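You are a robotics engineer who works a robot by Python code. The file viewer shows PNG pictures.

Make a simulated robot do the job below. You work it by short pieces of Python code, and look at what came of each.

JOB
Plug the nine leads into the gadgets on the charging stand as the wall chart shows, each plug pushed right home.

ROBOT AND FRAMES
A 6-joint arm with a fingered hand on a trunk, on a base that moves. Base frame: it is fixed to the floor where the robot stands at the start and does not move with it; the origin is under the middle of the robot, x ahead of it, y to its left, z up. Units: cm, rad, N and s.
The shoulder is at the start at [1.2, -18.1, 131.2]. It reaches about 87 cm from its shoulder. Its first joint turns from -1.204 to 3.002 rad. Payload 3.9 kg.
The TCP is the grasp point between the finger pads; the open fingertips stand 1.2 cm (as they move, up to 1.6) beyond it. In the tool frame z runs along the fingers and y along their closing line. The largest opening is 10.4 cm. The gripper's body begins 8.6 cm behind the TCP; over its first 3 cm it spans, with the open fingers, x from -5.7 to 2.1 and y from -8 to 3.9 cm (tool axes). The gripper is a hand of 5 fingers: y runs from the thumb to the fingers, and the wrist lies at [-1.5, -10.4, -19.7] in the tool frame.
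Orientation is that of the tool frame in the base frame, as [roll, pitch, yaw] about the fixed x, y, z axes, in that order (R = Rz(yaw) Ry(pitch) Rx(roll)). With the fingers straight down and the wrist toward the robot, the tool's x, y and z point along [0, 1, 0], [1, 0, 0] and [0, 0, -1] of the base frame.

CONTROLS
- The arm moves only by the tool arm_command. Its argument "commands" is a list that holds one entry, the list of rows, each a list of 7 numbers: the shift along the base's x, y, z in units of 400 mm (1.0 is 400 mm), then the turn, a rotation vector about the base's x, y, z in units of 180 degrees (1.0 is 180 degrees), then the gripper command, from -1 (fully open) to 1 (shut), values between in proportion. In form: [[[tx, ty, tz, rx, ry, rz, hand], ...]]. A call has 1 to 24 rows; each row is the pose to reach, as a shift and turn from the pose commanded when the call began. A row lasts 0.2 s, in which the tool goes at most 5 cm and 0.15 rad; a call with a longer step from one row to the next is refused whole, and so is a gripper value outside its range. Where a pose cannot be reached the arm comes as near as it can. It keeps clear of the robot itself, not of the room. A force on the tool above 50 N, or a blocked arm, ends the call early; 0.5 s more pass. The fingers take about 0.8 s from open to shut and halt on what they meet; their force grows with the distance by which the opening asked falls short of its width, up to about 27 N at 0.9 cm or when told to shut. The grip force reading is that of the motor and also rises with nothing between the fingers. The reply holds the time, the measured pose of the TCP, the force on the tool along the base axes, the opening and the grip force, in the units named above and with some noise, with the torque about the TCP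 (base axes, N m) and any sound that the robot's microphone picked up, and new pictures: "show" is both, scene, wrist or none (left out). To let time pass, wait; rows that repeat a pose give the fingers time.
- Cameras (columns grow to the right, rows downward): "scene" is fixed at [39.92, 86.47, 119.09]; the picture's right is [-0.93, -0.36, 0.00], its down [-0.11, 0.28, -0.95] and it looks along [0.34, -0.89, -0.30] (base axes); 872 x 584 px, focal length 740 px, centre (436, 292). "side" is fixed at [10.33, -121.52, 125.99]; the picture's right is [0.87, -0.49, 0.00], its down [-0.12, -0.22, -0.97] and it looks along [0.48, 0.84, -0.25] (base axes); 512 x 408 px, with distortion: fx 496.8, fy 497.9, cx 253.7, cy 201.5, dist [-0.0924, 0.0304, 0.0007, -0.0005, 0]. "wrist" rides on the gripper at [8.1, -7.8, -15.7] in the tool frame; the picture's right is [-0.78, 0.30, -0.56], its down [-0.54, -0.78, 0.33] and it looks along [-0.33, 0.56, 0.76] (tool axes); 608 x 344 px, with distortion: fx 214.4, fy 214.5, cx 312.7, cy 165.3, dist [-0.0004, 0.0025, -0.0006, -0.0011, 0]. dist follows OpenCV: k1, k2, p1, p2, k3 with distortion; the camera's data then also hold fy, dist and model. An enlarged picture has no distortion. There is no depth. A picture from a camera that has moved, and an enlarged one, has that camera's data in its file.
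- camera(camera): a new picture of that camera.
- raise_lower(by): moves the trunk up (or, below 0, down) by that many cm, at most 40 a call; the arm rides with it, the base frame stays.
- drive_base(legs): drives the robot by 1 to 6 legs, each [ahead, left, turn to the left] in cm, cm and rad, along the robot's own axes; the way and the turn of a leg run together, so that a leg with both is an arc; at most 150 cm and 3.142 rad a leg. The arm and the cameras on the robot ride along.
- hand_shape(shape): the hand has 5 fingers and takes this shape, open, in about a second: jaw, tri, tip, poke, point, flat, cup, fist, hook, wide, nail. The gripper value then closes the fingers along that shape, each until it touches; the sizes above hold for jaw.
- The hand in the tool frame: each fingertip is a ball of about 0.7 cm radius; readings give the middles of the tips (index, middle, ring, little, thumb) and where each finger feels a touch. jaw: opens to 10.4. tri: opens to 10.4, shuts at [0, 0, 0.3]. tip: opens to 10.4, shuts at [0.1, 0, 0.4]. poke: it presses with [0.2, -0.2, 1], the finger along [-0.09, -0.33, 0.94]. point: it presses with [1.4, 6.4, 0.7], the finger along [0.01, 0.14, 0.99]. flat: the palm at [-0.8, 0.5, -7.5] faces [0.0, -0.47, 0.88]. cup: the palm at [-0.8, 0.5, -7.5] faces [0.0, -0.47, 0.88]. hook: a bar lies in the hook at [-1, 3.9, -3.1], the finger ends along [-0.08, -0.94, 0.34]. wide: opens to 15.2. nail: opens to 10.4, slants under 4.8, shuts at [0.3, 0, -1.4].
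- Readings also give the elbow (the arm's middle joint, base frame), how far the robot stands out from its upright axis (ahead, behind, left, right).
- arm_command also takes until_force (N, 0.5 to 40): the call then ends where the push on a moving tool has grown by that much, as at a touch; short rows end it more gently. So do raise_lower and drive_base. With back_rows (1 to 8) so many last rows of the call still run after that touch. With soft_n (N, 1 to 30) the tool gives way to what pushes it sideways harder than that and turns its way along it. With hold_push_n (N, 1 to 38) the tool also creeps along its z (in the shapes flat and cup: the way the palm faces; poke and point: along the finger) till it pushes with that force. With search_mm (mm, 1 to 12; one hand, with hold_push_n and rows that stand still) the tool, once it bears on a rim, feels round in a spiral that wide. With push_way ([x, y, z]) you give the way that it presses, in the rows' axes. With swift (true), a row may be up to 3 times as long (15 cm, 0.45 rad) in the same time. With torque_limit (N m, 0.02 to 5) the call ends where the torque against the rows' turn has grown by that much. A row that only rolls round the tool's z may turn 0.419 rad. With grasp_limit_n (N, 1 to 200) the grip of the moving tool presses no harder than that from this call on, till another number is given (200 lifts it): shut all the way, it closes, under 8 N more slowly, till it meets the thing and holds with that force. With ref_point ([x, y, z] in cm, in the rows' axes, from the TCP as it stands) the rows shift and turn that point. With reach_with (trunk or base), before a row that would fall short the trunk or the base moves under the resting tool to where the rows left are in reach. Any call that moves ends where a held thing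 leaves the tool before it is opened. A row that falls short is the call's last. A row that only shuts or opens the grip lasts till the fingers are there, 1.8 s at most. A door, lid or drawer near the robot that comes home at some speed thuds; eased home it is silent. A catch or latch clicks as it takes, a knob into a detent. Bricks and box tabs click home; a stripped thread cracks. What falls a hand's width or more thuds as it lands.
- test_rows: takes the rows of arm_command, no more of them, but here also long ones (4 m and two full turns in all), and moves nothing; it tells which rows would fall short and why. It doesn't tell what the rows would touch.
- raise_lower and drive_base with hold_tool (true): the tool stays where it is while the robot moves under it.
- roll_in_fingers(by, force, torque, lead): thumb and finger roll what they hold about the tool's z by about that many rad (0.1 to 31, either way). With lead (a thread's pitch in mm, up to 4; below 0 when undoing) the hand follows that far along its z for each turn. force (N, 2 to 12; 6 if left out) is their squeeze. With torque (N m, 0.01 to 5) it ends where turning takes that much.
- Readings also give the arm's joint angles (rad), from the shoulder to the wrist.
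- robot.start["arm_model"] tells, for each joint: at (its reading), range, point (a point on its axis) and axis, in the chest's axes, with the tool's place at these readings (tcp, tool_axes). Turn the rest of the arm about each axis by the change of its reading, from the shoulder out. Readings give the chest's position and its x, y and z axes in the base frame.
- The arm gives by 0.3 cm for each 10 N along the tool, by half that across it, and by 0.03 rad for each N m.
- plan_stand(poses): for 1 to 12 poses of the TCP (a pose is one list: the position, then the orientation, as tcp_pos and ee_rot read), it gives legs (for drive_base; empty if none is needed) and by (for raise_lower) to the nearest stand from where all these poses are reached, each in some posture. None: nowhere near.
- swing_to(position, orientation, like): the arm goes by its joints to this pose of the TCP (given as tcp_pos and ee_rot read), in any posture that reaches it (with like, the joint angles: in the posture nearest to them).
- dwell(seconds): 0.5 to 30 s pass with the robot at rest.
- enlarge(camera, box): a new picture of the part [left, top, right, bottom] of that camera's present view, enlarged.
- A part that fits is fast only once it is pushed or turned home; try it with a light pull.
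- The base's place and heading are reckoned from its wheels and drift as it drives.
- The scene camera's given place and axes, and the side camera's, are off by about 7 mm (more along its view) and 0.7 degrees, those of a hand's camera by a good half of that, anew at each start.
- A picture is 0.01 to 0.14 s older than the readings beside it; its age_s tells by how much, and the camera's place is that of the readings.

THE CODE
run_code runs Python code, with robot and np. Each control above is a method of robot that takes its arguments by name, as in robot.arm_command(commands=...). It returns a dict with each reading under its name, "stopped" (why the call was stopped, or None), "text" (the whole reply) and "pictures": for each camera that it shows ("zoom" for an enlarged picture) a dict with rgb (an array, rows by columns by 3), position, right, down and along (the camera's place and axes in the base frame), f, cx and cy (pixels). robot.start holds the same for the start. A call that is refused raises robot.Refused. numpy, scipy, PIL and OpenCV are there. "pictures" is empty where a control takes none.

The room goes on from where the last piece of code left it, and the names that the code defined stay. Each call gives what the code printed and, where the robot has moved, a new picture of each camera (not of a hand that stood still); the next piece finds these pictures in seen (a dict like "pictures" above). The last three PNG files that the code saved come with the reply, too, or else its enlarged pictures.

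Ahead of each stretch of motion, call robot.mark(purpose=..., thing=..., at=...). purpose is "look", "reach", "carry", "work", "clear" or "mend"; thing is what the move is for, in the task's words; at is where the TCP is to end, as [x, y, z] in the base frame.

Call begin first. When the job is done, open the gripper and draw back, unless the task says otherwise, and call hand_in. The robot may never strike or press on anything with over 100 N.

Request:
begin()

```text
The code runs in /workdir/runs/start0.
clock: 0.0
tcp_pos: [38.78, -19.0, 106.56]
ee_rot: [-3.14, -0.002, 1.572]
ft_force: [-0.5, 0.1, -0.7]
moment: [0.0, -0.03, -0.02]
gripper_width: 10.37
finger_force: 0.2
shape: jaw
fingertips: [[0.58, 5.77, 0.28], [-1.07, 5.88, 0.39], [-2.87, 5.9, -0.01], [-4.29, 5.67, -1.94], [-0.02, -5.87, 0.18]]
joint angles: [-0.639, 2.489, 0.0, 2.512, 0.255, -0.733, 2.314]
elbow: [19.37, -37.99, 150.26]
trunk travel left (down, up): [-41.4, 4.4]
robot x, y, heading: [0.12, -0.16, -0.004]
stands out: [46.4, 28.4, 28.4, 46.3]
chest position: [-2.7, -0.25, 131.14]
chest axes: [[1.0, 0.0, -0.0066], [0.0, 1.0, 0.0028], [0.0066, -0.0028, 1.0]]
at 0 s; pictures: scene, wrist, side
```

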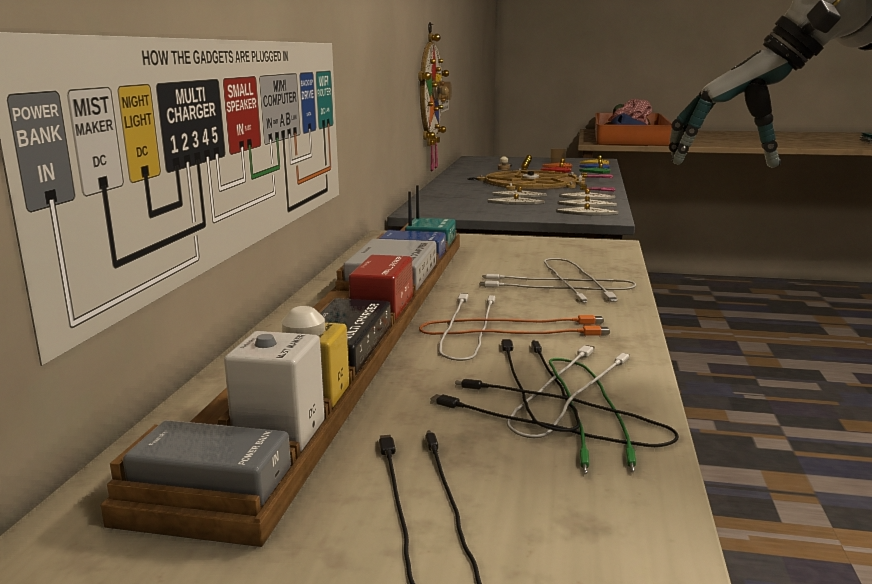

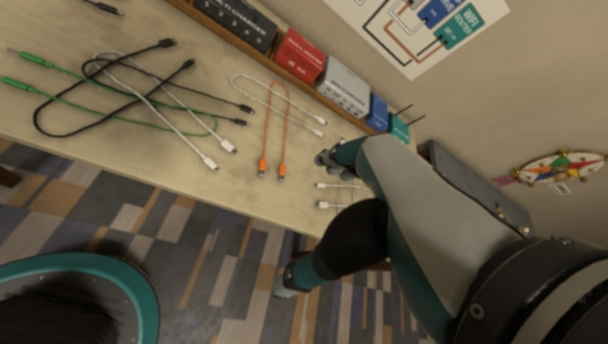

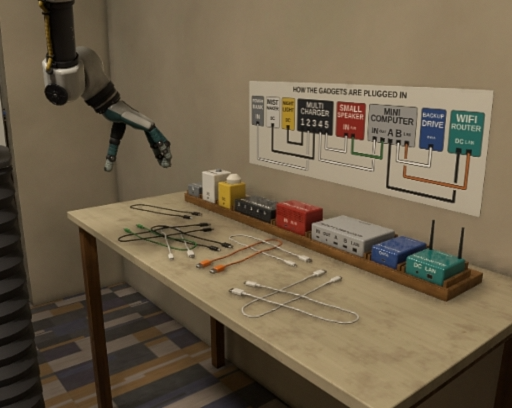

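```python
import numpy as np, cv2, json
from PIL import Image
print({k:(v if k not in('pictures',) else list(v.keys())) for k,v in robot.start.items()})
for k,v in robot.start['pictures'].items():
    print(k,{a:(b if a!='rgb' else b.shape) for a,b in v.items()})
def save(p,name):
    Image.fromarray(p['rgb']).save(name)
r=robot.enlarge(camera='side',box=[240,70,500,230])
print(r['text']); p=r['pictures']['zoom']; print({a:(b if a!='rgb' else b.shape) for a,b in p.items()})
save(p,'chart_side.png')
r=robot.enlarge(camera='scene',box=[0,20,350,370]); save(r['pictures']['zoom'],'chart_scene.png')
```

```text
{'stopped': None, 'text': 'clock: 0.0\ntcp_pos: [38.78, -19.0, 106.56]\nee_rot: [-3.14, -0.002, 1.572]\nft_force: [-0.5, 0.1, -0.7]\nmoment: [0.0, -0.03, -0.02]\ngripper_width: 10.37\nfinger_force: 0.2\nshape: jaw\nfingertips: [[0.58, 5.77, 0.28], [-1.07, 5.88, 0.39], [-2.87, 5.9, -0.01], [-4.29, 5.67, -1.94], [-0.02, -5.87, 0.18]]\njoint angles: [-0.639, 2.489, 0.0, 2.512, 0.255, -0.733, 2.314]\nelbow: [19.37, -37.99, 150.26]\ntrunk travel left (down, up): [-41.4, 4.4]\nrobot x, y, heading: [0.12, -0.16, -0.004]\nstands out: [46.4, 28.4, 28.4, 46.3]\nchest position: [-2.7, -0.25, 131.14]\nchest axes: [[1.0, 0.0, -0.0066], [0.0, 1.0, 0.0028], [0.0066, -0.0028, 1.0]]', 'clock': 0.0, 'tcp_pos': [38.78, -19.0, 106.56], 'ee_rot': [-3.14, -0.002, 1.572], 'ft_force': [-0.5, 0.1, -0.7], 'moment': [0.0, -0.03, -0.02], 'gripper_width': 10.37, 'finger_force': 0.2, 'shape': 'jaw', 'fingertips': [[0.58, 5.77, 0.28], [-1.07, 5.88, 0.39], [-2.87, 5.9, -0.01], [-4.29, 5.67, -1.94], [-0.02, -5.87, 0.18]], 'joint angles': [-0.639, 2.489, 0.0, 2.512, 0.255, -0.733, 2.314], 'elbow': [19.37, -37.99, 150.26], 'trunk travel left (down, up)': [-41.4, 4.4], 'robot x, y, heading': [0.12, -0.16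, -0.004], 'stands out': [46.4, 28.4, 28.4, 46.3], 'chest position': [-2.7, -0.25, 131.14], 'chest axes': [[1.0, 0.0, -0.0066], [0.0, 1.0, 0.0028], [0.0066, -0.0028, 1.0]], 'pictures': ['scene', 'wrist', 'side'], 'arm_model': {'at': [-0.63931, 2.48797, 0.0, 2.51118, 0.25499, -0.73321, 2.31448], 'range': [[-1.15192, 2.96706], [-0.40143, 2.56563], [0.0, 0.0], [0.03491, 2.51327], [-2.86234, 2.86234], [-2.00713, 2.00713], [-3.00197, 3.00197]], 'point': [[3.92, -10.79, 0.14], [3.92, -17.76, 0.16], [8.62, -23.78, 6.5], [21.98, -37.83, 19.53], [25.63, -34.16, 10.8], [31.12, -19.89, -4.34], [34.45, -19.91, -8.71]], 'axis': [[0.0, -1.0, 0.0028], [-0.8028, 0.0017, 0.5962], [0.0, 0.0, 0.0], [0.3625, 0.7953, 0.4859], [0.0908, 0.4887, -0.8677], [0.5847, 0.6791, 0.4437], [0.607, -0.0034, -0.7947]], 'slides': [False, False, False, False, False, False, False], 'tcp': [41.69, -18.48, -24.01], 'tool_axes': [[-0.0002, 1.0, -0.0044], [1.0, 0.0002, 0.0065], [0.0065, -0.0044, -1.0]]}}
scene {'position': array([ 39.92,  86.47, 119.09]), 'right': array([-0.9336, -0.3582,  0.    ]), 'down': array([-0.1068,  0.2783, -0.9545]), 'along': array([ 0.342 , -0.8912, -0.2981]), 'f': 740.0, 'cx': 436.0, 'cy': 292.0, 'age_s': 0.053, 'rgb': (584, 872, 3)}
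wrist {'position': array([ 30.99, -10.96, 122.39]), 'right': array([ 0.2968, -0.7774,  0.5545]), 'down': array([-0.7771, -0.5342, -0.333 ]), 'along': array([ 0.555 , -0.3322, -0.7626]), 'f': 214.4, 'cx': 312.7, 'cy': 165.3, 'fy': 214.5, 'dist': array([-0.0004,  0.0025, -0.0006, -0.0011,  0.    ]), 'model': 'radial', 'age_s': 0.039, 'rgb': (344, 608, 3)}
side {'position': array([  10.33, -121.52,  125.99]), 'right': array([ 0.8693, -0.4943,  0.    ]), 'down': array([-0.1246, -0.2192, -0.9677]), 'along': array([ 0.4783,  0.8412, -0.2521]), 'f': 496.8, 'cx': 253.7, 'cy': 201.5, 'fy': 497.9, 'dist': array([-0.0924,  0.0304,  0.0007, -0.0005,  0.    ]), 'model': 'radial', 'age_s': 0.109, 'rgb': (408, 512, 3)}
1.91 times; it has an f, cx and cy of its own
{'position': array([  10.33, -121.52,  125.99]), 'right': array([ 0.8693, -0.4943,  0.    ]), 'down': array([-0.1246, -0.2192, -0.9677]), 'along': array([ 0.4783,  0.8412, -0.2521]), 'f': 951.3, 'cx': 26.4, 'cy': 306.4, 'age_s': 0.109, 'rgb': (410, 512, 3)}
at 0 s; pictures: chart_side.png, chart_scene.png
```

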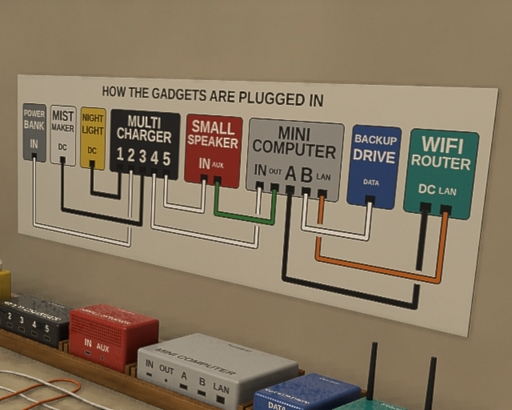

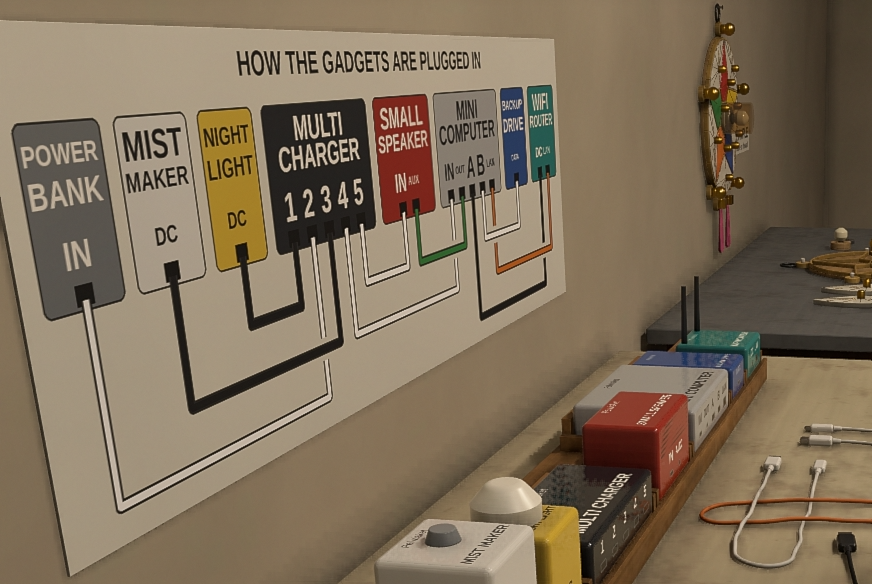

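```python
def zoom(cam,box,name=None):
    r=robot.enlarge(camera=cam,box=box); p=r['pictures']['zoom']
    if name: save(p,name)
    return p
Z={}
Z['a']=zoom('scene',[400,235,660,385],'a.png')
Z['b']=zoom('scene',[420,325,690,490],'b.png')
Z['c']=zoom('scene',[340,410,600,584],'c.png')
```

```text
at 0 s; pictures: a.png, b.png, c.png
```

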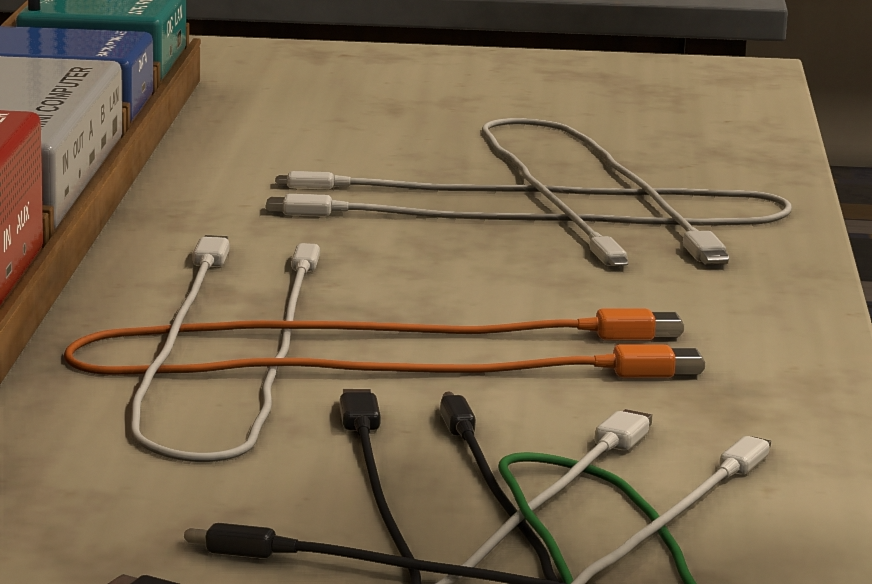

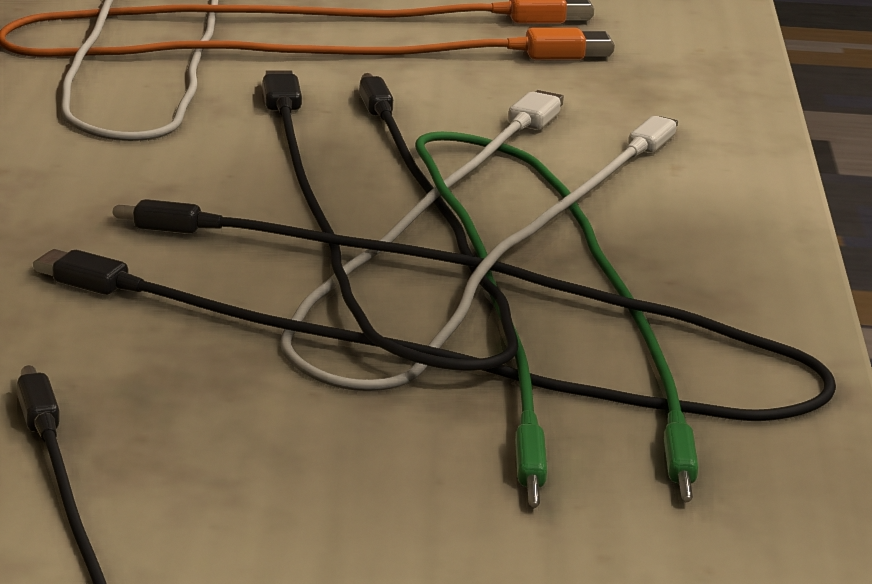

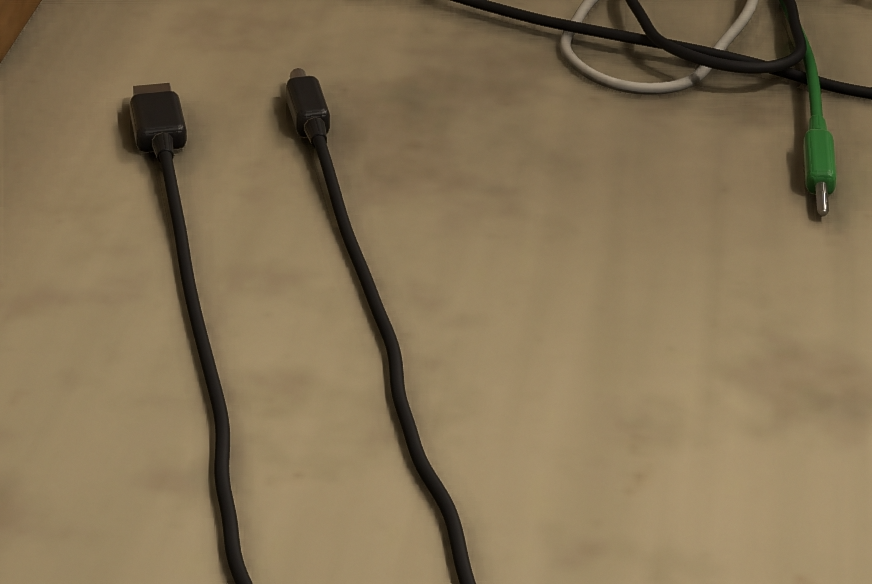

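```python
Z['d']=zoom('side',[180,160,290,240],'d.png')
Z['e']=zoom('side',[270,190,400,280],'e.png')
Z['f']=zoom('side',[360,215,490,305],'f.png')
```

```text
at 0 s; pictures: d.png, e.png, f.png
```

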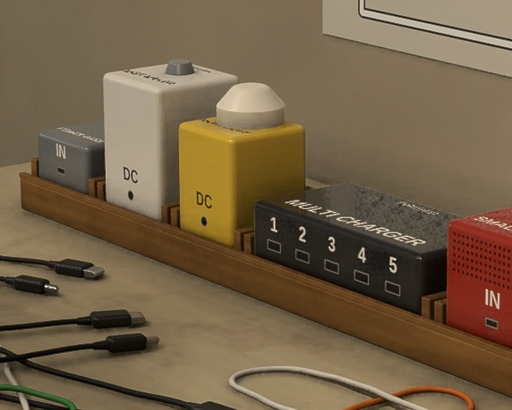

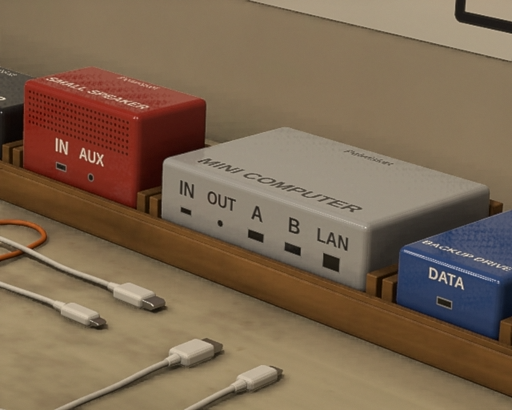

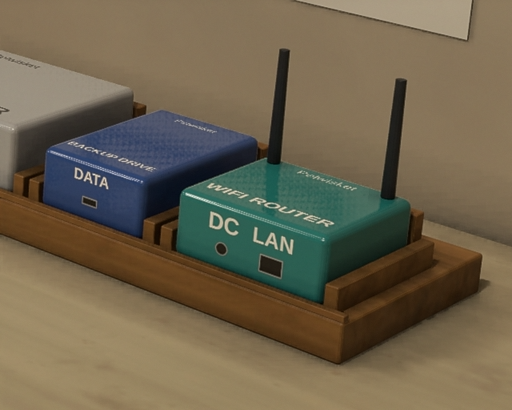

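```python
Z['g']=zoom('side',[190,225,340,330],'g.png')
Z['h']=zoom('side',[110,190,240,280],'h.png')
Z['i']=zoom('side',[215,255,365,345],'i.png')
```

```text
at 0 s; pictures: g.png, h.png, i.png
```

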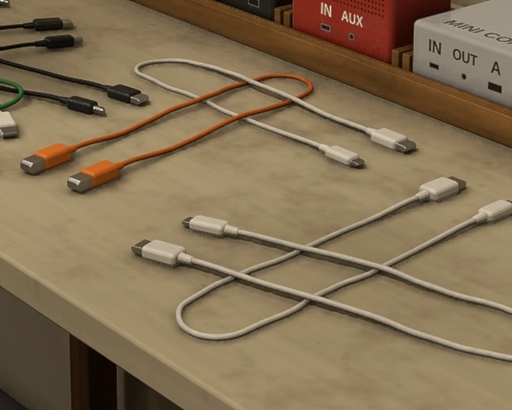

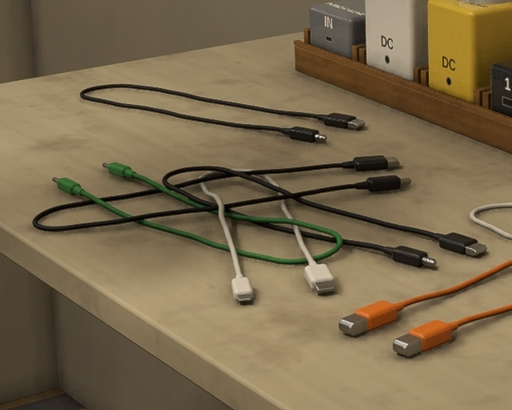

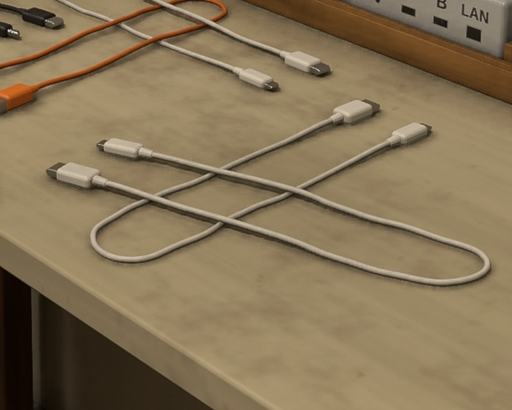

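```python
import time
from scipy.spatial.transform import Rotation as Rot
def ray(p,u,v):
    f=p['f']; fy=p.get('fy',f)
    if 'dist' in p and p['dist'] is not None:
        K=np.array([[f,0,p['cx']],[0,fy,p['cy']],[0,0,1.]])
        x,y=cv2.undistortPointsIter(np.array([[[u,v]]],float),K,np.array(p['dist'],float),None,None,(cv2.TERM_CRITERIA_COUNT|cv2.TERM_CRITERIA_EPS,50,1e-9))[0,0]
    else:
        x=(u-p['cx'])/f; y=(v-p['cy'])/fy
    d=x*np.array(p['right'])+y*np.array(p['down'])+np.array(p['along'])
    return d/np.linalg.norm(d)
def proj(p,X):
    X=np.atleast_2d(np.array(X,float))-np.array(p['position'])
    c=np.stack([X@np.array(p['right']),X@np.array(p['down']),X@np.array(p['along'])],1)
    f=p['f']; fy=p.get('fy',f)
    x=c[:,0]/c[:,2]; y=c[:,1]/c[:,2]
    if 'dist' in p and p['dist'] is not None:
        k1,k2,p1,p2,k3=p['dist']; r2=x*x+y*y; k=1+k1*r2+k2*r2**2+k3*r2**3
        x,y=x*k+2*p1*x*y+p2*(r2+2*x*x), y*k+p1*(r2+2*y*y)+2*p2*x*y
    o=np.stack([p['cx']+f*x,p['cy']+fy*y],1)
    return o[0] if len(o)==1 else o
def tri(obs):
    A=np.zeros((3,3)); b=np.zeros(3); L=[]
    for p,u,v in obs:
        d=ray(p,u,v); M=np.eye(3)-np.outer(d,d); A+=M; b+=M@np.array(p['position']); L.append((M,np.array(p['position'])))
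    X=np.linalg.solve(A,b)
    return X,[round(float(np.linalg.norm(M@(X-o))),2) for M,o in L]
def onz(p,u,v,z):
    d=ray(p,u,v); o=np.array(p['position']); return o+d*(z-o[2])/d[2]
def onx(p,u,v,x):
    d=ray(p,u,v); o=np.array(p['position']); return o+d*(x-o[0])/d[0]
np.set_printoptions(precision=2,suppress=True,linewidth=160)
t=time.time()
p=zoom('scene',[400,300,545,397]); print(time.time()-t,{a:(b if a!='rgb' else b.shape) for a,b in p.items()})
p=zoom('side',[200,200,285,268]); print({a:(b if a!='rgb' else b.shape) for a,b in p.items()})
p=zoom('wrist',[200,100,301,157]); print({a:(b if a!='rgb' else b.shape) for a,b in p.items()})
S0=robot.start['pictures']
print(tri([(S0['scene'],610,330),(S0['side'],212,271)]))
print(tri([(S0['scene'],601,319),(S0['side'],196,266)]))
print(tri([(S0['scene'],601,319),(S0['side'],212,271)]))
print(tri([(S0['scene'],610,330),(S0['side'],196,266)]))
```

```text
1.5246169567108154 {'position': array([ 39.92,  86.47, 119.09]), 'right': array([-0.93, -0.36,  0.  ]), 'down': array([-0.11,  0.28, -0.95]), 'along': array([ 0.34, -0.89, -0.3 ]), 'f': 4450.0, 'cx': 216.5, 'cy': -47.8, 'age_s': 0.053, 'rgb': (584, 872, 3)}
{'position': array([  10.33, -121.52,  125.99]), 'right': array([ 0.87, -0.49,  0.  ]), 'down': array([-0.12, -0.22, -0.97]), 'along': array([ 0.48,  0.84, -0.25]), 'f': 2987.6, 'cx': 323.5, 'cy': 9.2, 'age_s': 0.109, 'rgb': (410, 512, 3)}
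{'position': array([ 30.99, -10.96, 122.39]), 'right': array([ 0.3 , -0.78,  0.55]), 'down': array([-0.78, -0.53, -0.33]), 'along': array([ 0.56, -0.33, -0.76]), 'f': 1292.9, 'cx': 678.3, 'cy': 394.2, 'age_s': 0.039, 'rgb': (346, 608, 3)}
(array([ 54.21, -22.73,  80.42]), [1.25, 1.25])
(array([ 53.52, -19.12,  82.  ]), [0.85, 0.85])
(array([ 54.9 , -23.23,  81.2 ]), [0.19, 0.19])
(array([ 52.85, -18.62,  81.24]), [0.17, 0.17])
at 0 s; pictures: 013_zoom.png, 014_zoom.png, 015_zoom.png
```

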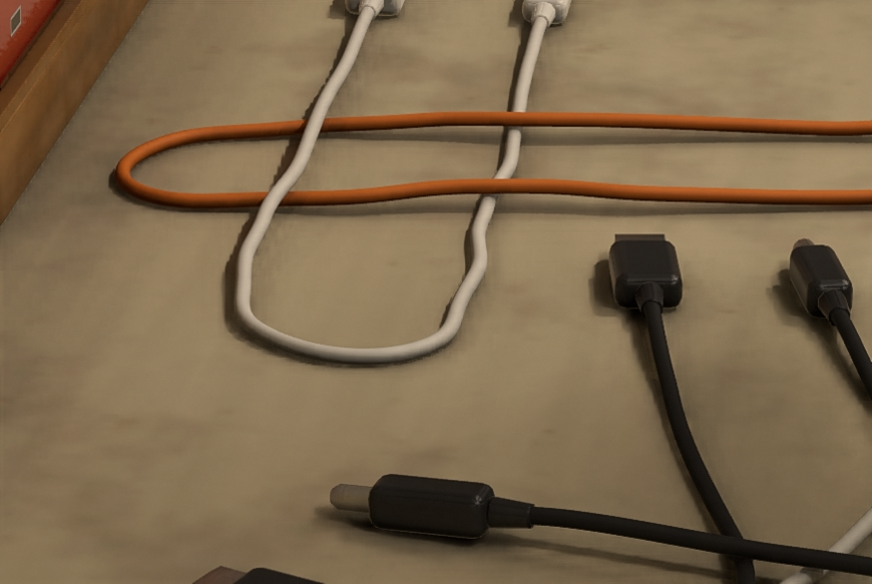

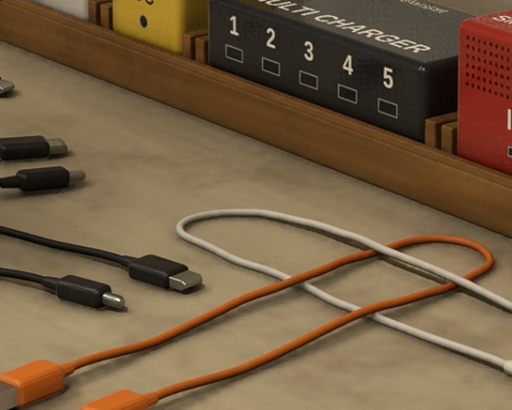

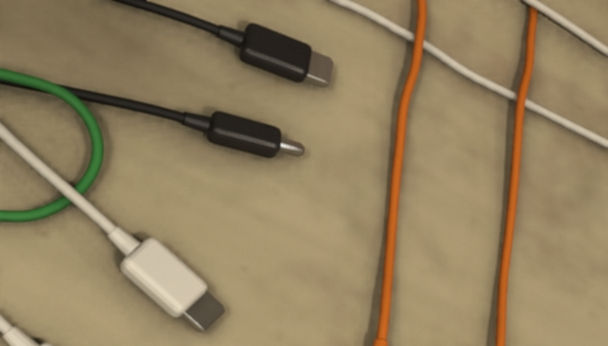

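```python
SIZE={'scene':(872,584),'side':(512,408),'wrist':(608,344)}
def tiles(cam,box,mag=6,ov=4):
    W,H=SIZE[cam]; w=W/mag; h=H/mag
    nx=max(1,int(np.ceil((box[2]-box[0]-ov)/(w-ov)))); ny=max(1,int(np.ceil((box[3]-box[1]-ov)/(h-ov))))
    xs=np.linspace(box[0],box[2]-w,nx) if nx>1 else [(box[0]+box[2]-w)/2]
    ys=np.linspace(box[1],box[3]-h,ny) if ny>1 else [(box[1]+box[3]-h)/2]
    T=[]
    for y in ys:
        for x in xs:
            x=min(max(x,0),W-w); y=min(max(y,0),H-h)
            T.append(zoom(cam,[int(round(x)),int(round(y)),min(W,int(round(x+w))),min(H,int(round(y+h)))]))
    return T
def mosaic(T,f=None):
    f=f or T[0]['f']
    x0=min(-t['cx']/t['f'] for t in T); x1=max((t['rgb'].shape[1]-1-t['cx'])/t['f'] for t in T)
    y0=min(-t['cy']/t['f'] for t in T); y1=max((t['rgb'].shape[0]-1-t['cy'])/t['f'] for t in T)
    W=int((x1-x0)*f)+1; H=int((y1-y0)*f)+1; cx=-x0*f; cy=-y0*f
    acc=np.zeros((H,W,3),np.float32); ws=np.zeros((H,W),np.float32)
    for t in T:
        s=f/t['f']; M=np.array([[s,0,cx-s*t['cx']],[0,s,cy-s*t['cy']]])
        h,w=t['rgb'].shape[:2]
        wt=np.minimum(np.minimum(np.arange(w)+1,w-np.arange(w))[None,:],np.minimum(np.arange(h)+1,h-np.arange(h))[:,None]).astype(np.float32)**2
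        acc+=cv2.warpAffine(t['rgb'].astype(np.float32)*wt[...,None],M,(W,H)); ws+=cv2.warpAffine(wt,M,(W,H))
    o={k:T[0][k] for k in('position','right','down','along')}
    o.update(f=f,cx=cx,cy=cy,rgb=np.clip(acc/np.maximum(ws,1e-6)[...,None],0,255).astype(np.uint8))
    return o
t=time.time()
M0={}
M0['scene']=mosaic(tiles('scene',[95,190,700,584]))
print(time.time()-t)
M0['side']=mosaic(tiles('side',[100,160,490,340]))
print(time.time()-t)
M0['wrist']=mosaic(tiles('wrist',[0,0,420,230]))
print(time.time()-t)
def ortho(p,O,ex,ey,w,h,s):
    # O: top-left corner, ex: right, ey: down, w,h in cm, s px/cm
    U,V=np.meshgrid(np.arange(int(w*s))/s,np.arange(int(h*s))/s)
    X=np.array(O)[None,None]+U[...,None]*np.array(ex)+V[...,None]*np.array(ey)
    uv=proj(p,X.reshape(-1,3)).reshape(U.shape+(2,)).astype(np.float32)
    return cv2.remap(p['rgb'],uv[...,0],uv[...,1],cv2.INTER_LINEAR)
def topview(p,x0,x1,y0,y1,z,s,grid=5):
    im=np.ascontiguousarray(ortho(p,[x1,y1,z],[0,-1,0],[-1,0,0],y1-y0,x1-x0,s))
    if grid:
        for y in np.arange(np.ceil(y0/grid)*grid,y1,grid):
            u=int(round((y1-y)*s)); cv2.line(im,(u,0),(u,8),(0,255,255),1); cv2.putText(im,'%g'%y,(u+2,20),0,0.4,(0,255,255),1)
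            for x in np.arange(np.ceil(x0/grid)*grid,x1,grid):
                v=int(round((x1-x)*s)); cv2.circle(im,(u,v),1,(0,255,255),-1)
        for x in np.arange(np.ceil(x0/grid)*grid,x1,grid):
            v=int(round((x1-x)*s)); cv2.putText(im,'%g'%x,(2,v+4),0,0.4,(0,255,255),1)
    return im
for k in M0:
    print(k,M0[k]['rgb'].shape)
    Image.fromarray(topview(M0[k],40,95,-65,55,81,12)).save('top_%s.png'%k)
```

```text
37.012126207351685
50.390443086624146
73.16327285766602
scene (2369, 3646, 3)
side (1101, 2365, 3)
wrist (1387, 2518, 3)
at 0 s; pictures: top_scene.png, top_side.png, top_wrist.png
```

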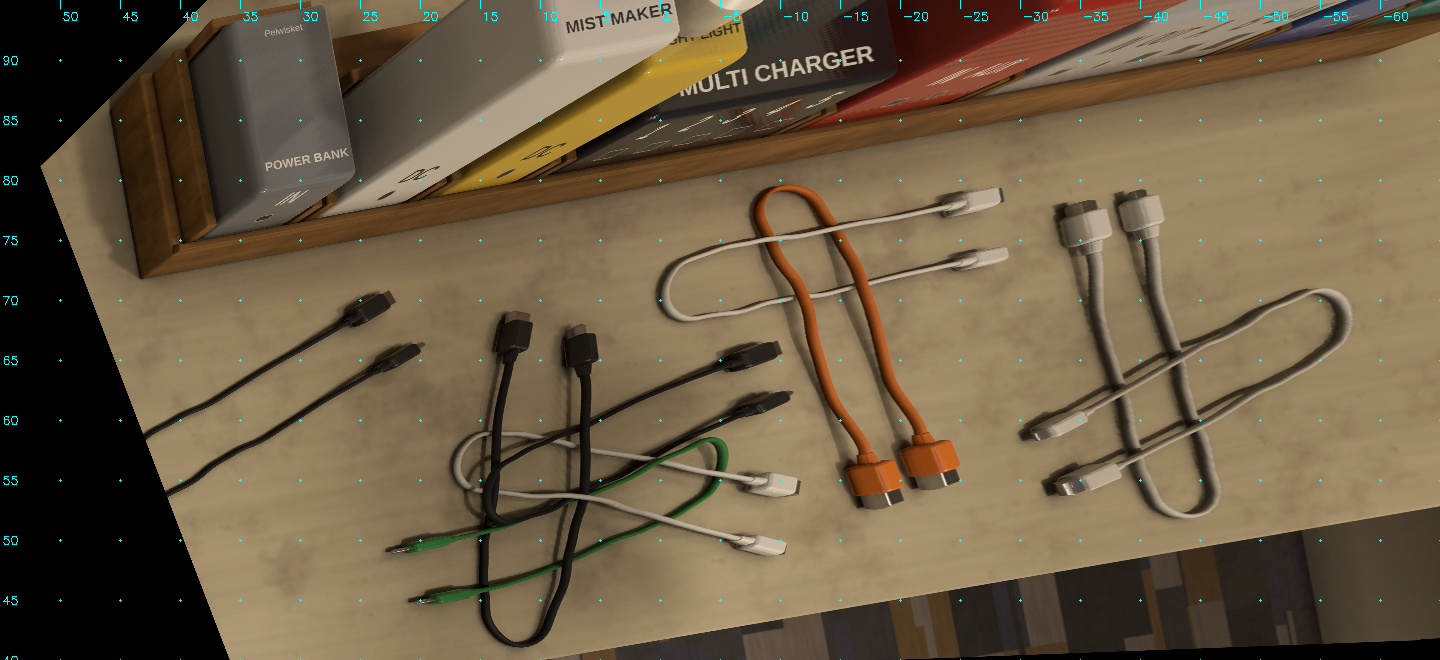

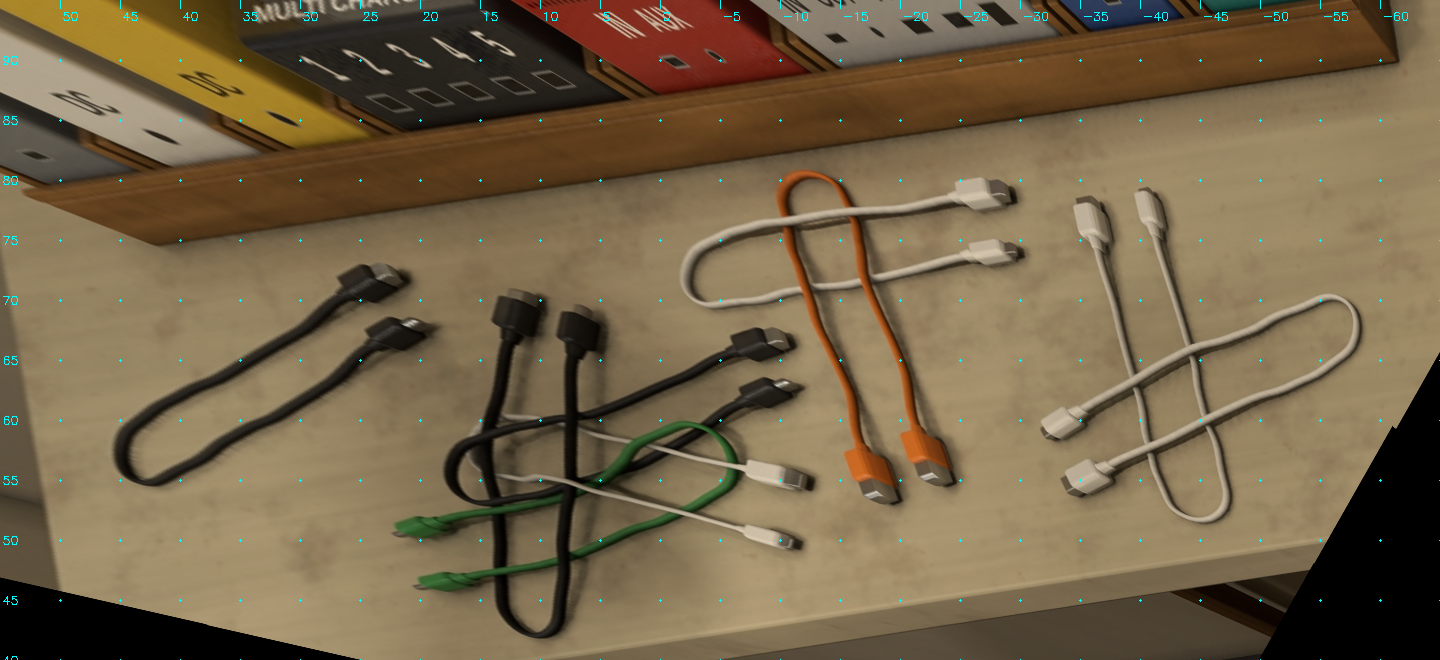

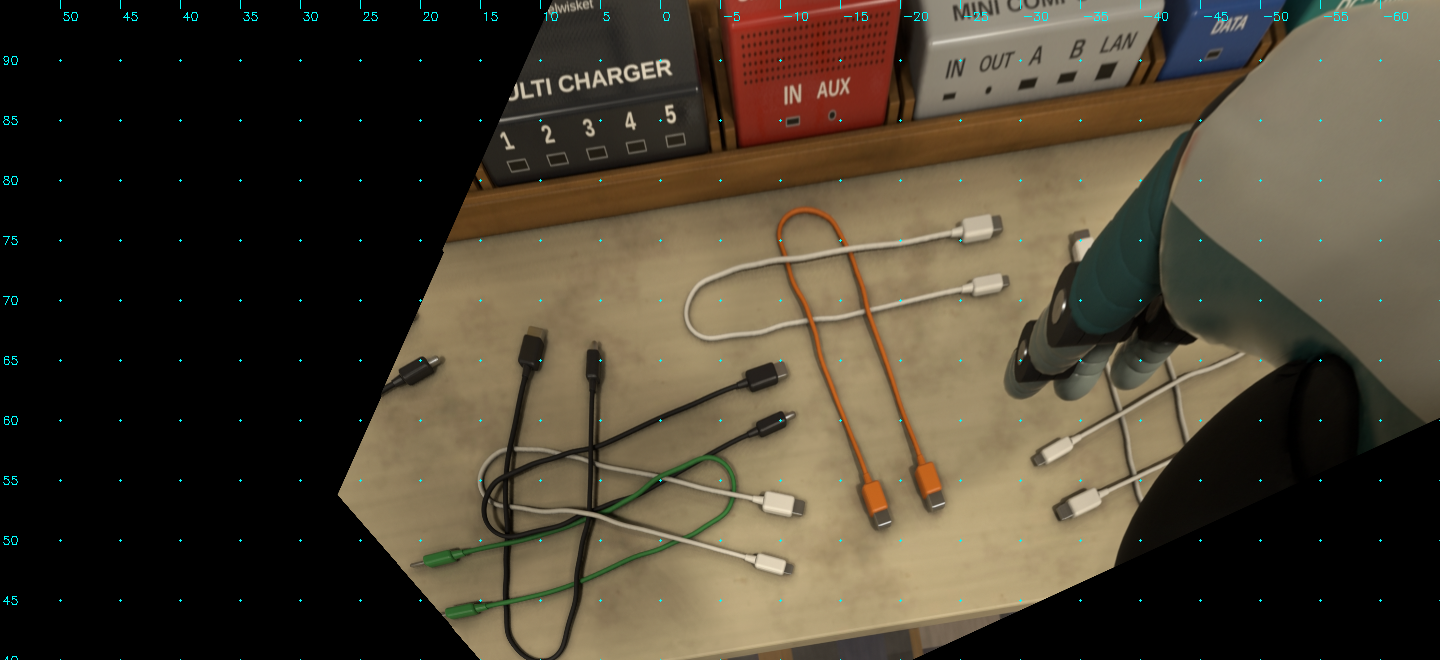

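```python
# rough plug places (from the wrist/scene map)
P0={'k1A':(70,23.5),'k1B':(65,21),'k2A':(67,11.5),'k2B':(66,6),'k3A':(65,-8),'k3B':(61,-9),
'g1':(49.5,20),'g2':(45,18),'w1A':(54,-9.5),'w1B':(49,-9),'o1':(54,-17.5),'o2':(55.5,-22.5),
'w2A':(78,-26.5),'w2B':(73,-27),'w3A':(76.5,-35.5),'w3B':(77,-40.5),'w4A':(54.5,-35.5),'w4B':(59,-33)}
def crop(p,X,half,out=240):
    u,v=proj(p,X); d=(np.array(X)-p['position'])@p['along']; r=half*p['f']/d; s=out/(2*r)
    M=np.array([[s,0,out/2-s*u],[0,s,out/2-s*v]])
    return cv2.warpAffine(p['rgb'],M,(out,out),flags=cv2.INTER_CUBIC)
def sheet(ims,n,labels=None):
    ims=[np.ascontiguousarray(i) for i in ims]
    if labels:
        for i,l in zip(ims,labels): cv2.putText(i,l,(3,14),0,0.5,(0,255,255),1)
    while len(ims)%n: ims.append(np.zeros_like(ims[0]))
    return np.vstack([np.hstack(ims[i:i+n]) for i in range(0,len(ims),n)])
def gam(im,g=0.7): return (255*(im/255.)**g).astype(np.uint8)
for k in M0:
    Image.fromarray(gam(sheet([crop(M0[k],[*P0[n],81],3.2) for n in P0],6,list(P0)))).save('pl_%s.png'%k)
```

```text
at 0 s; pictures: pl_scene.png, pl_side.png, pl_wrist.png
```

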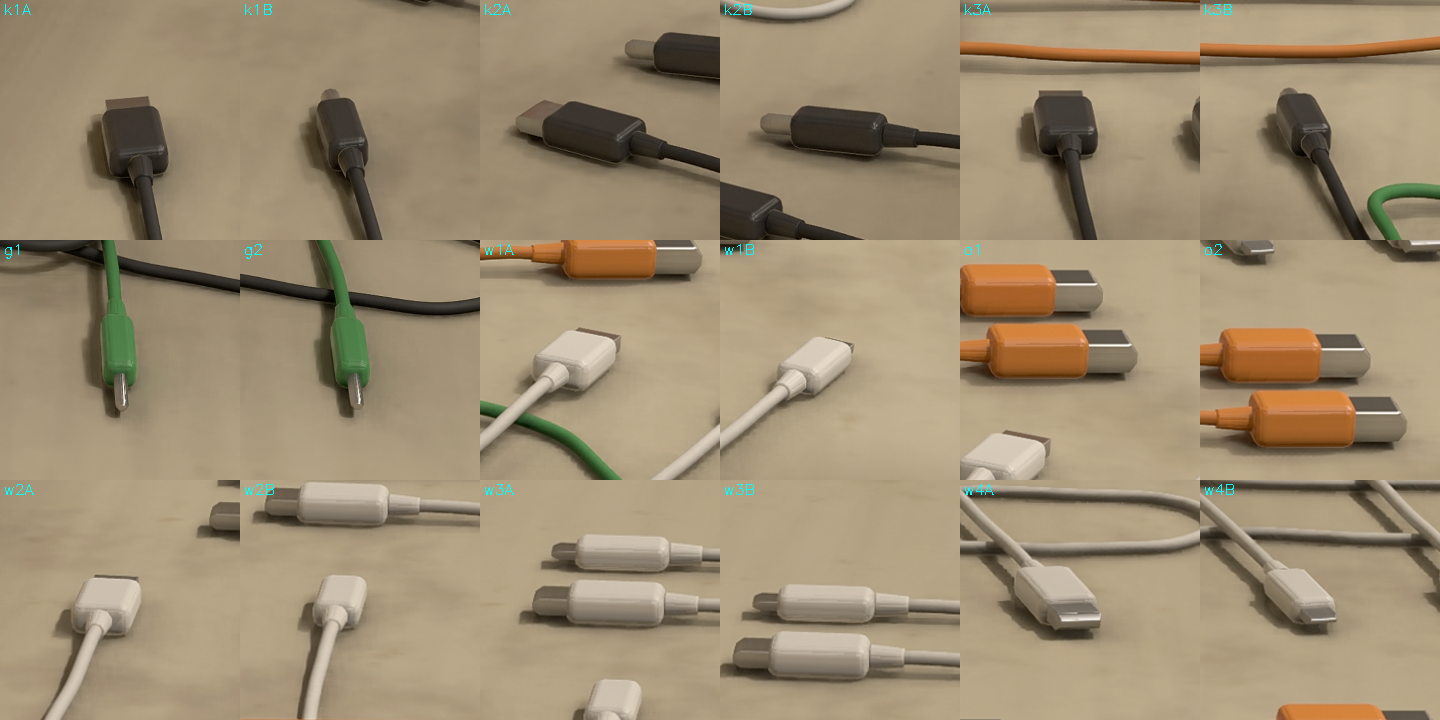

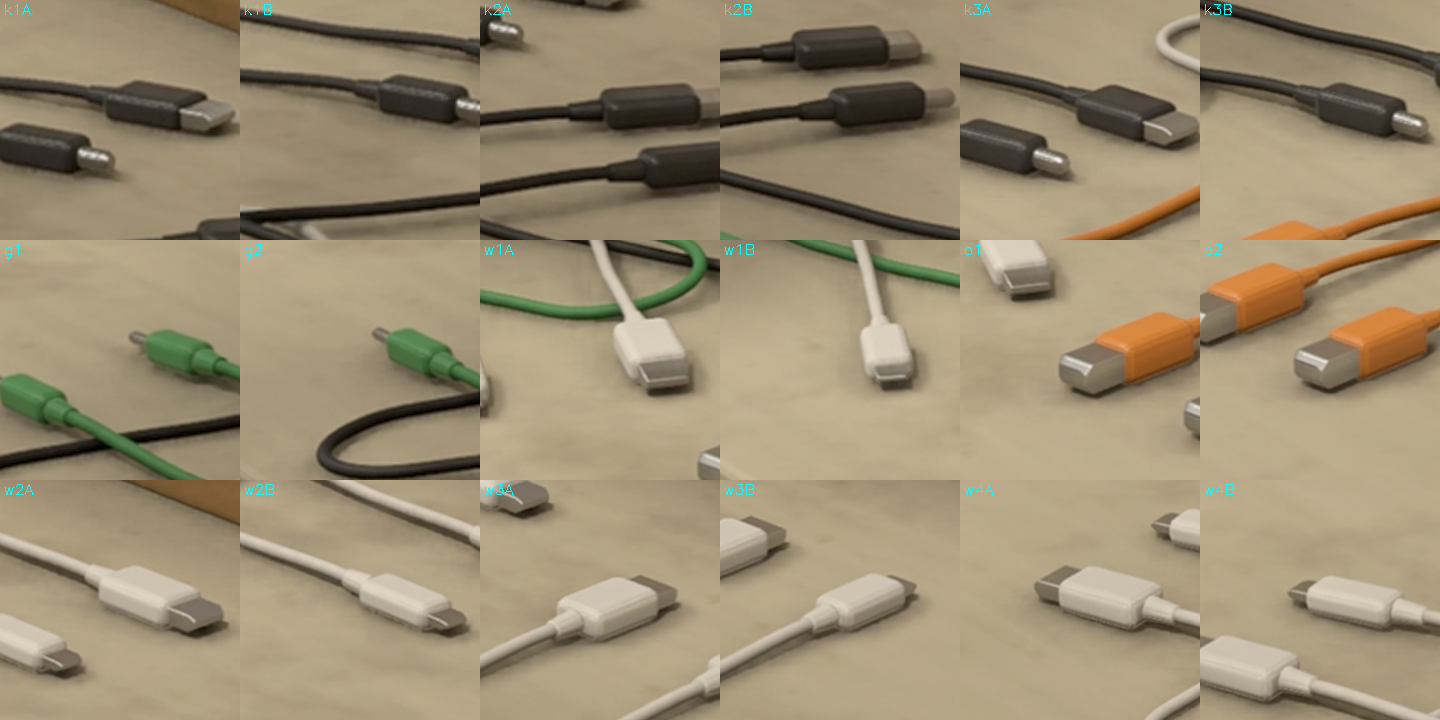

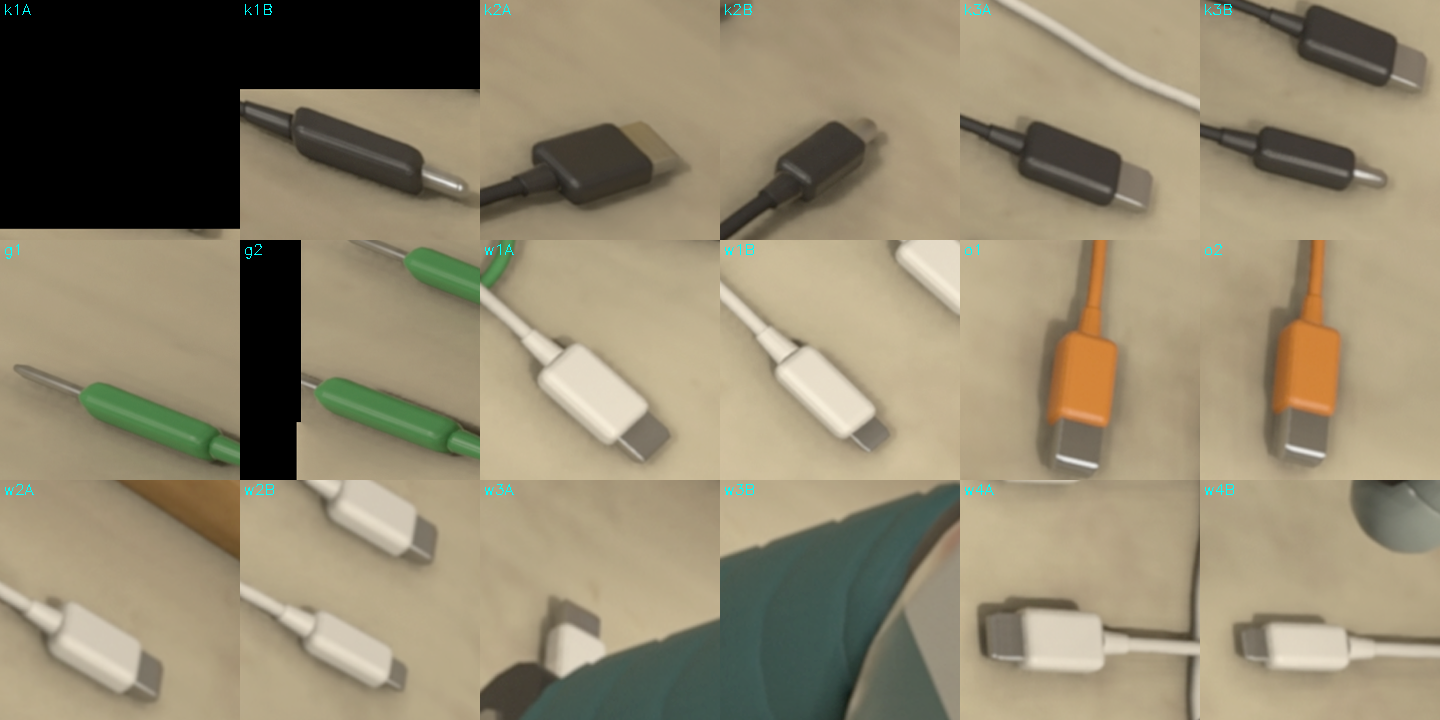

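```python
def view(p,box,s=1.0,step=50,g=0.75):
    x0,y0,x1,y1=box
    M=np.array([[s,0,-s*x0],[0,s,-s*y0]],float)
    im=gam(cv2.warpAffine(p['rgb'],M,(int((x1-x0)*s),int((y1-y0)*s)),flags=cv2.INTER_CUBIC),g)
    if step:
        for x in range(int(np.ceil(x0/step)*step),int(x1),step):
            u=int((x-x0)*s); cv2.line(im,(u,0),(u,6),(0,255,255),1); cv2.putText(im,str(x),(u+1,16),0,0.35,(0,255,255),1)
        for y in range(int(np.ceil(y0/step)*step),int(y1),step):
            v=int((y-y0)*s); cv2.line(im,(0,v),(6,v),(0,255,255),1); cv2.putText(im,str(y),(8,v+4),0,0.35,(0,255,255),1)
    return im
def put(im,n): Image.fromarray(im).save(n)
put(view(M0['scene'],[900,700,2100,1900],1,100),'a.png')
put(view(M0['side'],[450,100,1450,550],1.4,50),'b.png')
put(view(M0['side'],[1250,300,2300,800],1.4,50),'c.png')
```

```text
at 0 s; pictures: a.png, b.png, c.png
```

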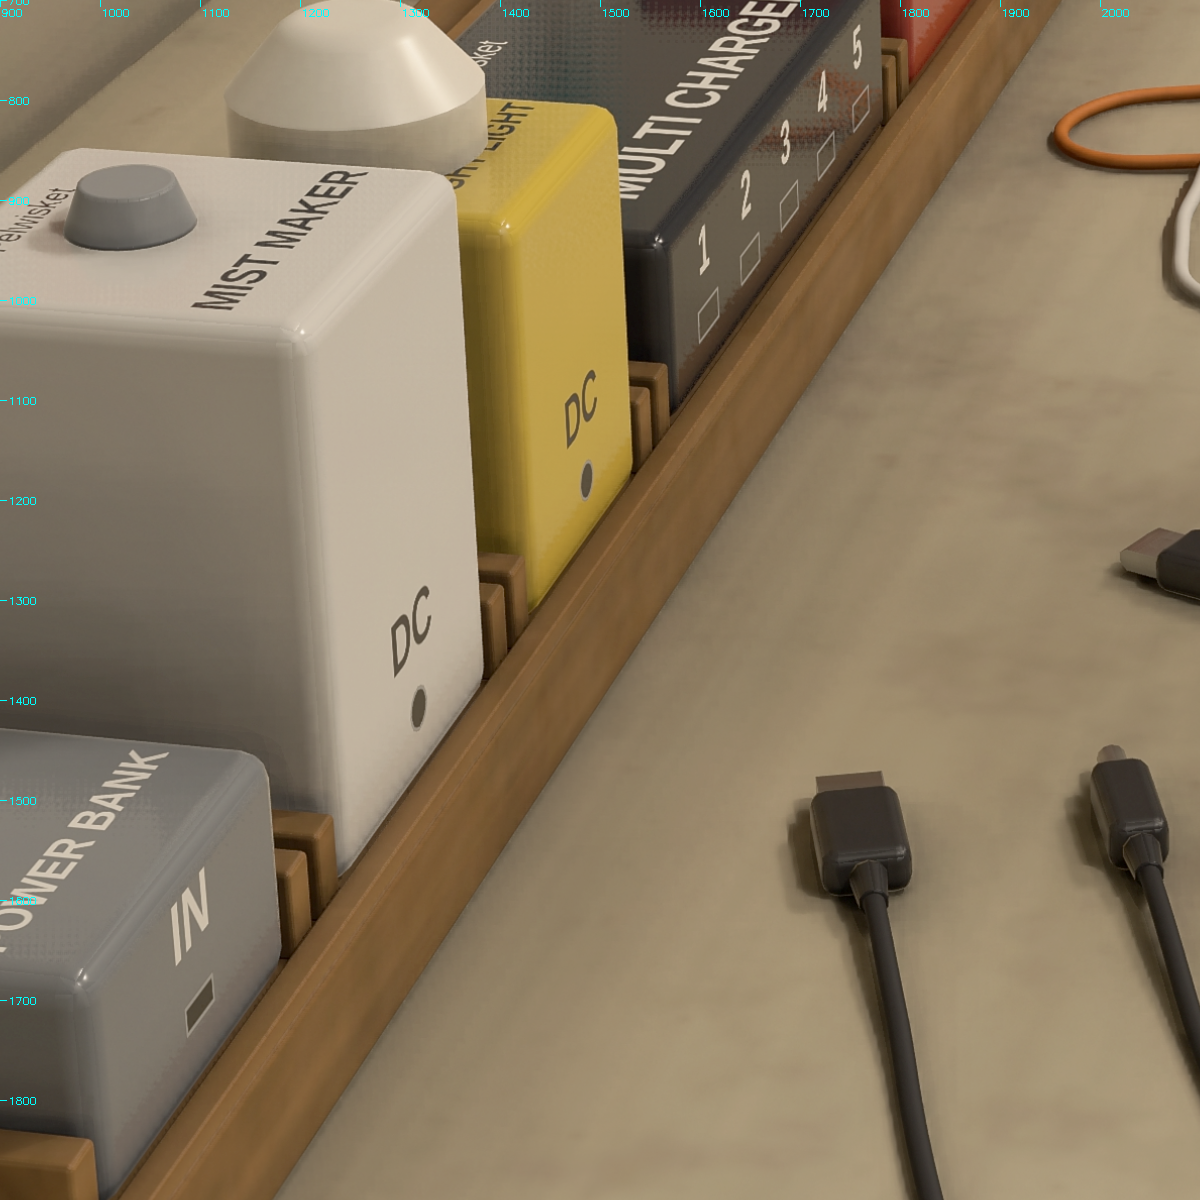

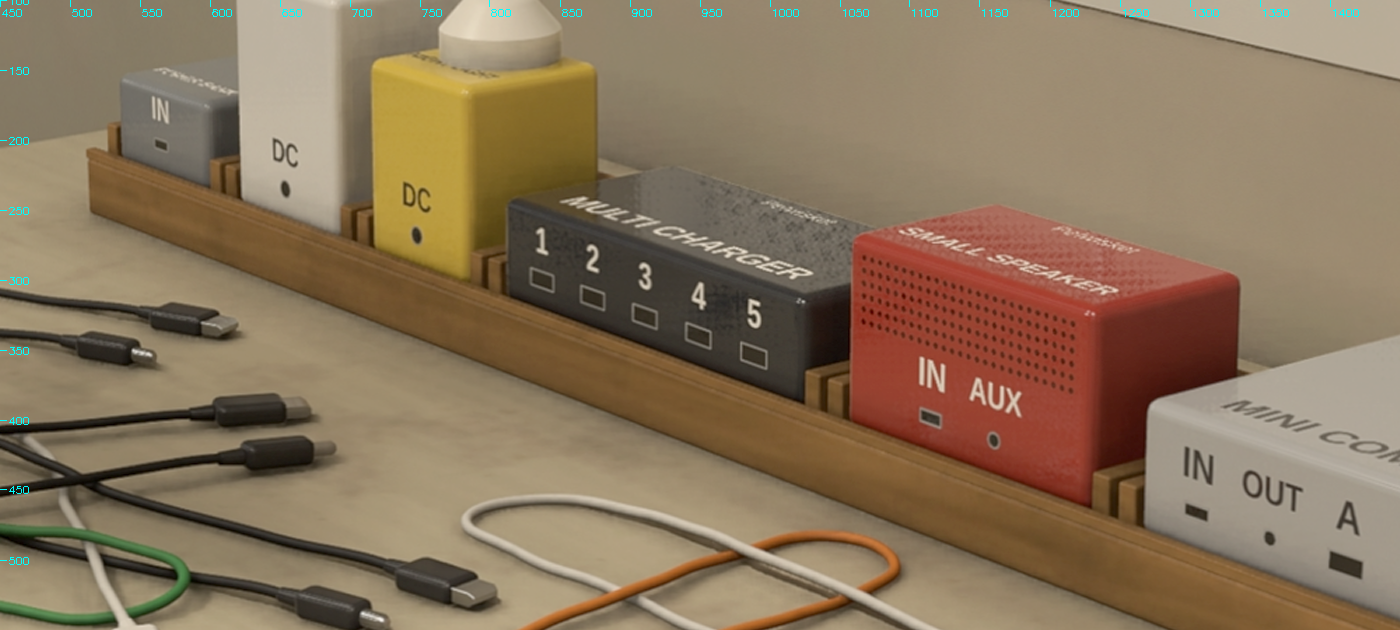

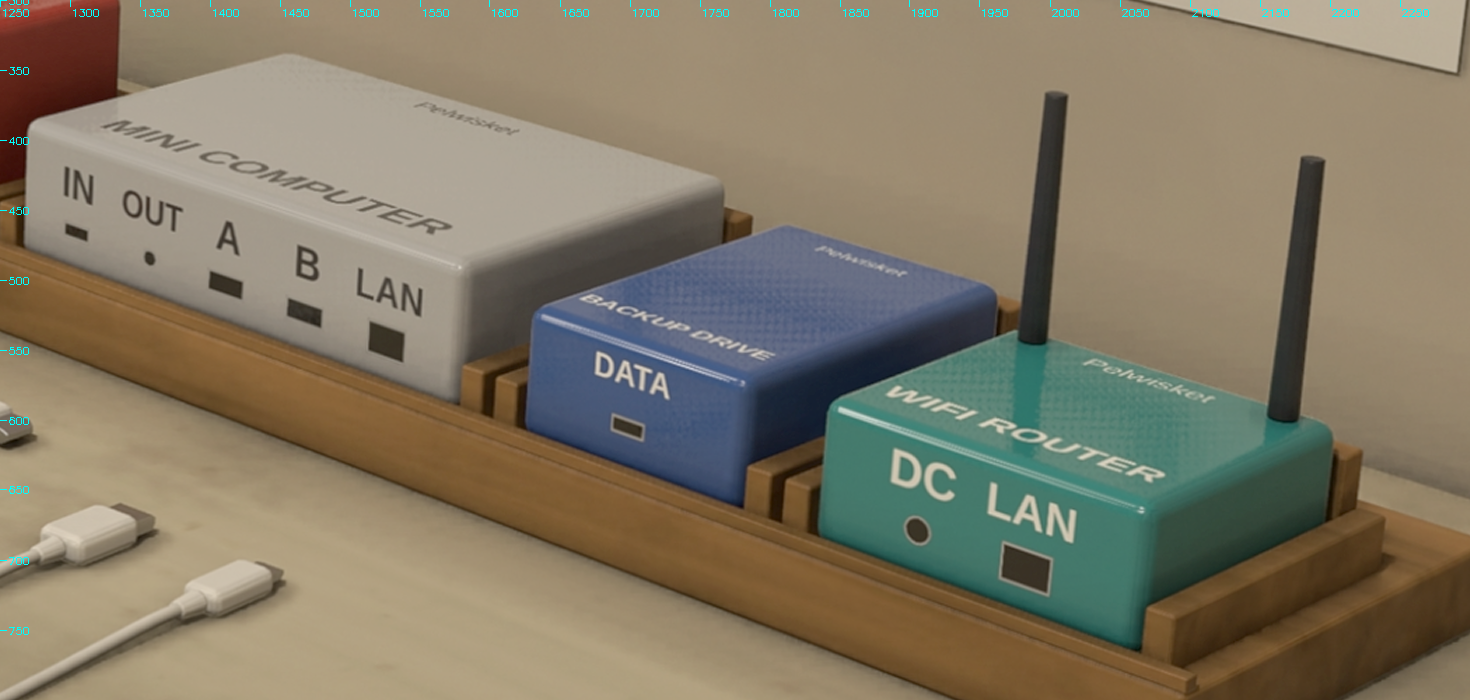

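```python
put(view(M0['scene'],[1750,100,2300,700],2,50),'a.png')
put(view(M0['wrist'],[1100,0,2518,850],1,100),'b.png')
put(view(M0['wrist'],[0,0,1400,1150],1,100),'c.png')
```

```text
at 0 s; pictures: a.png, b.png, c.png
```

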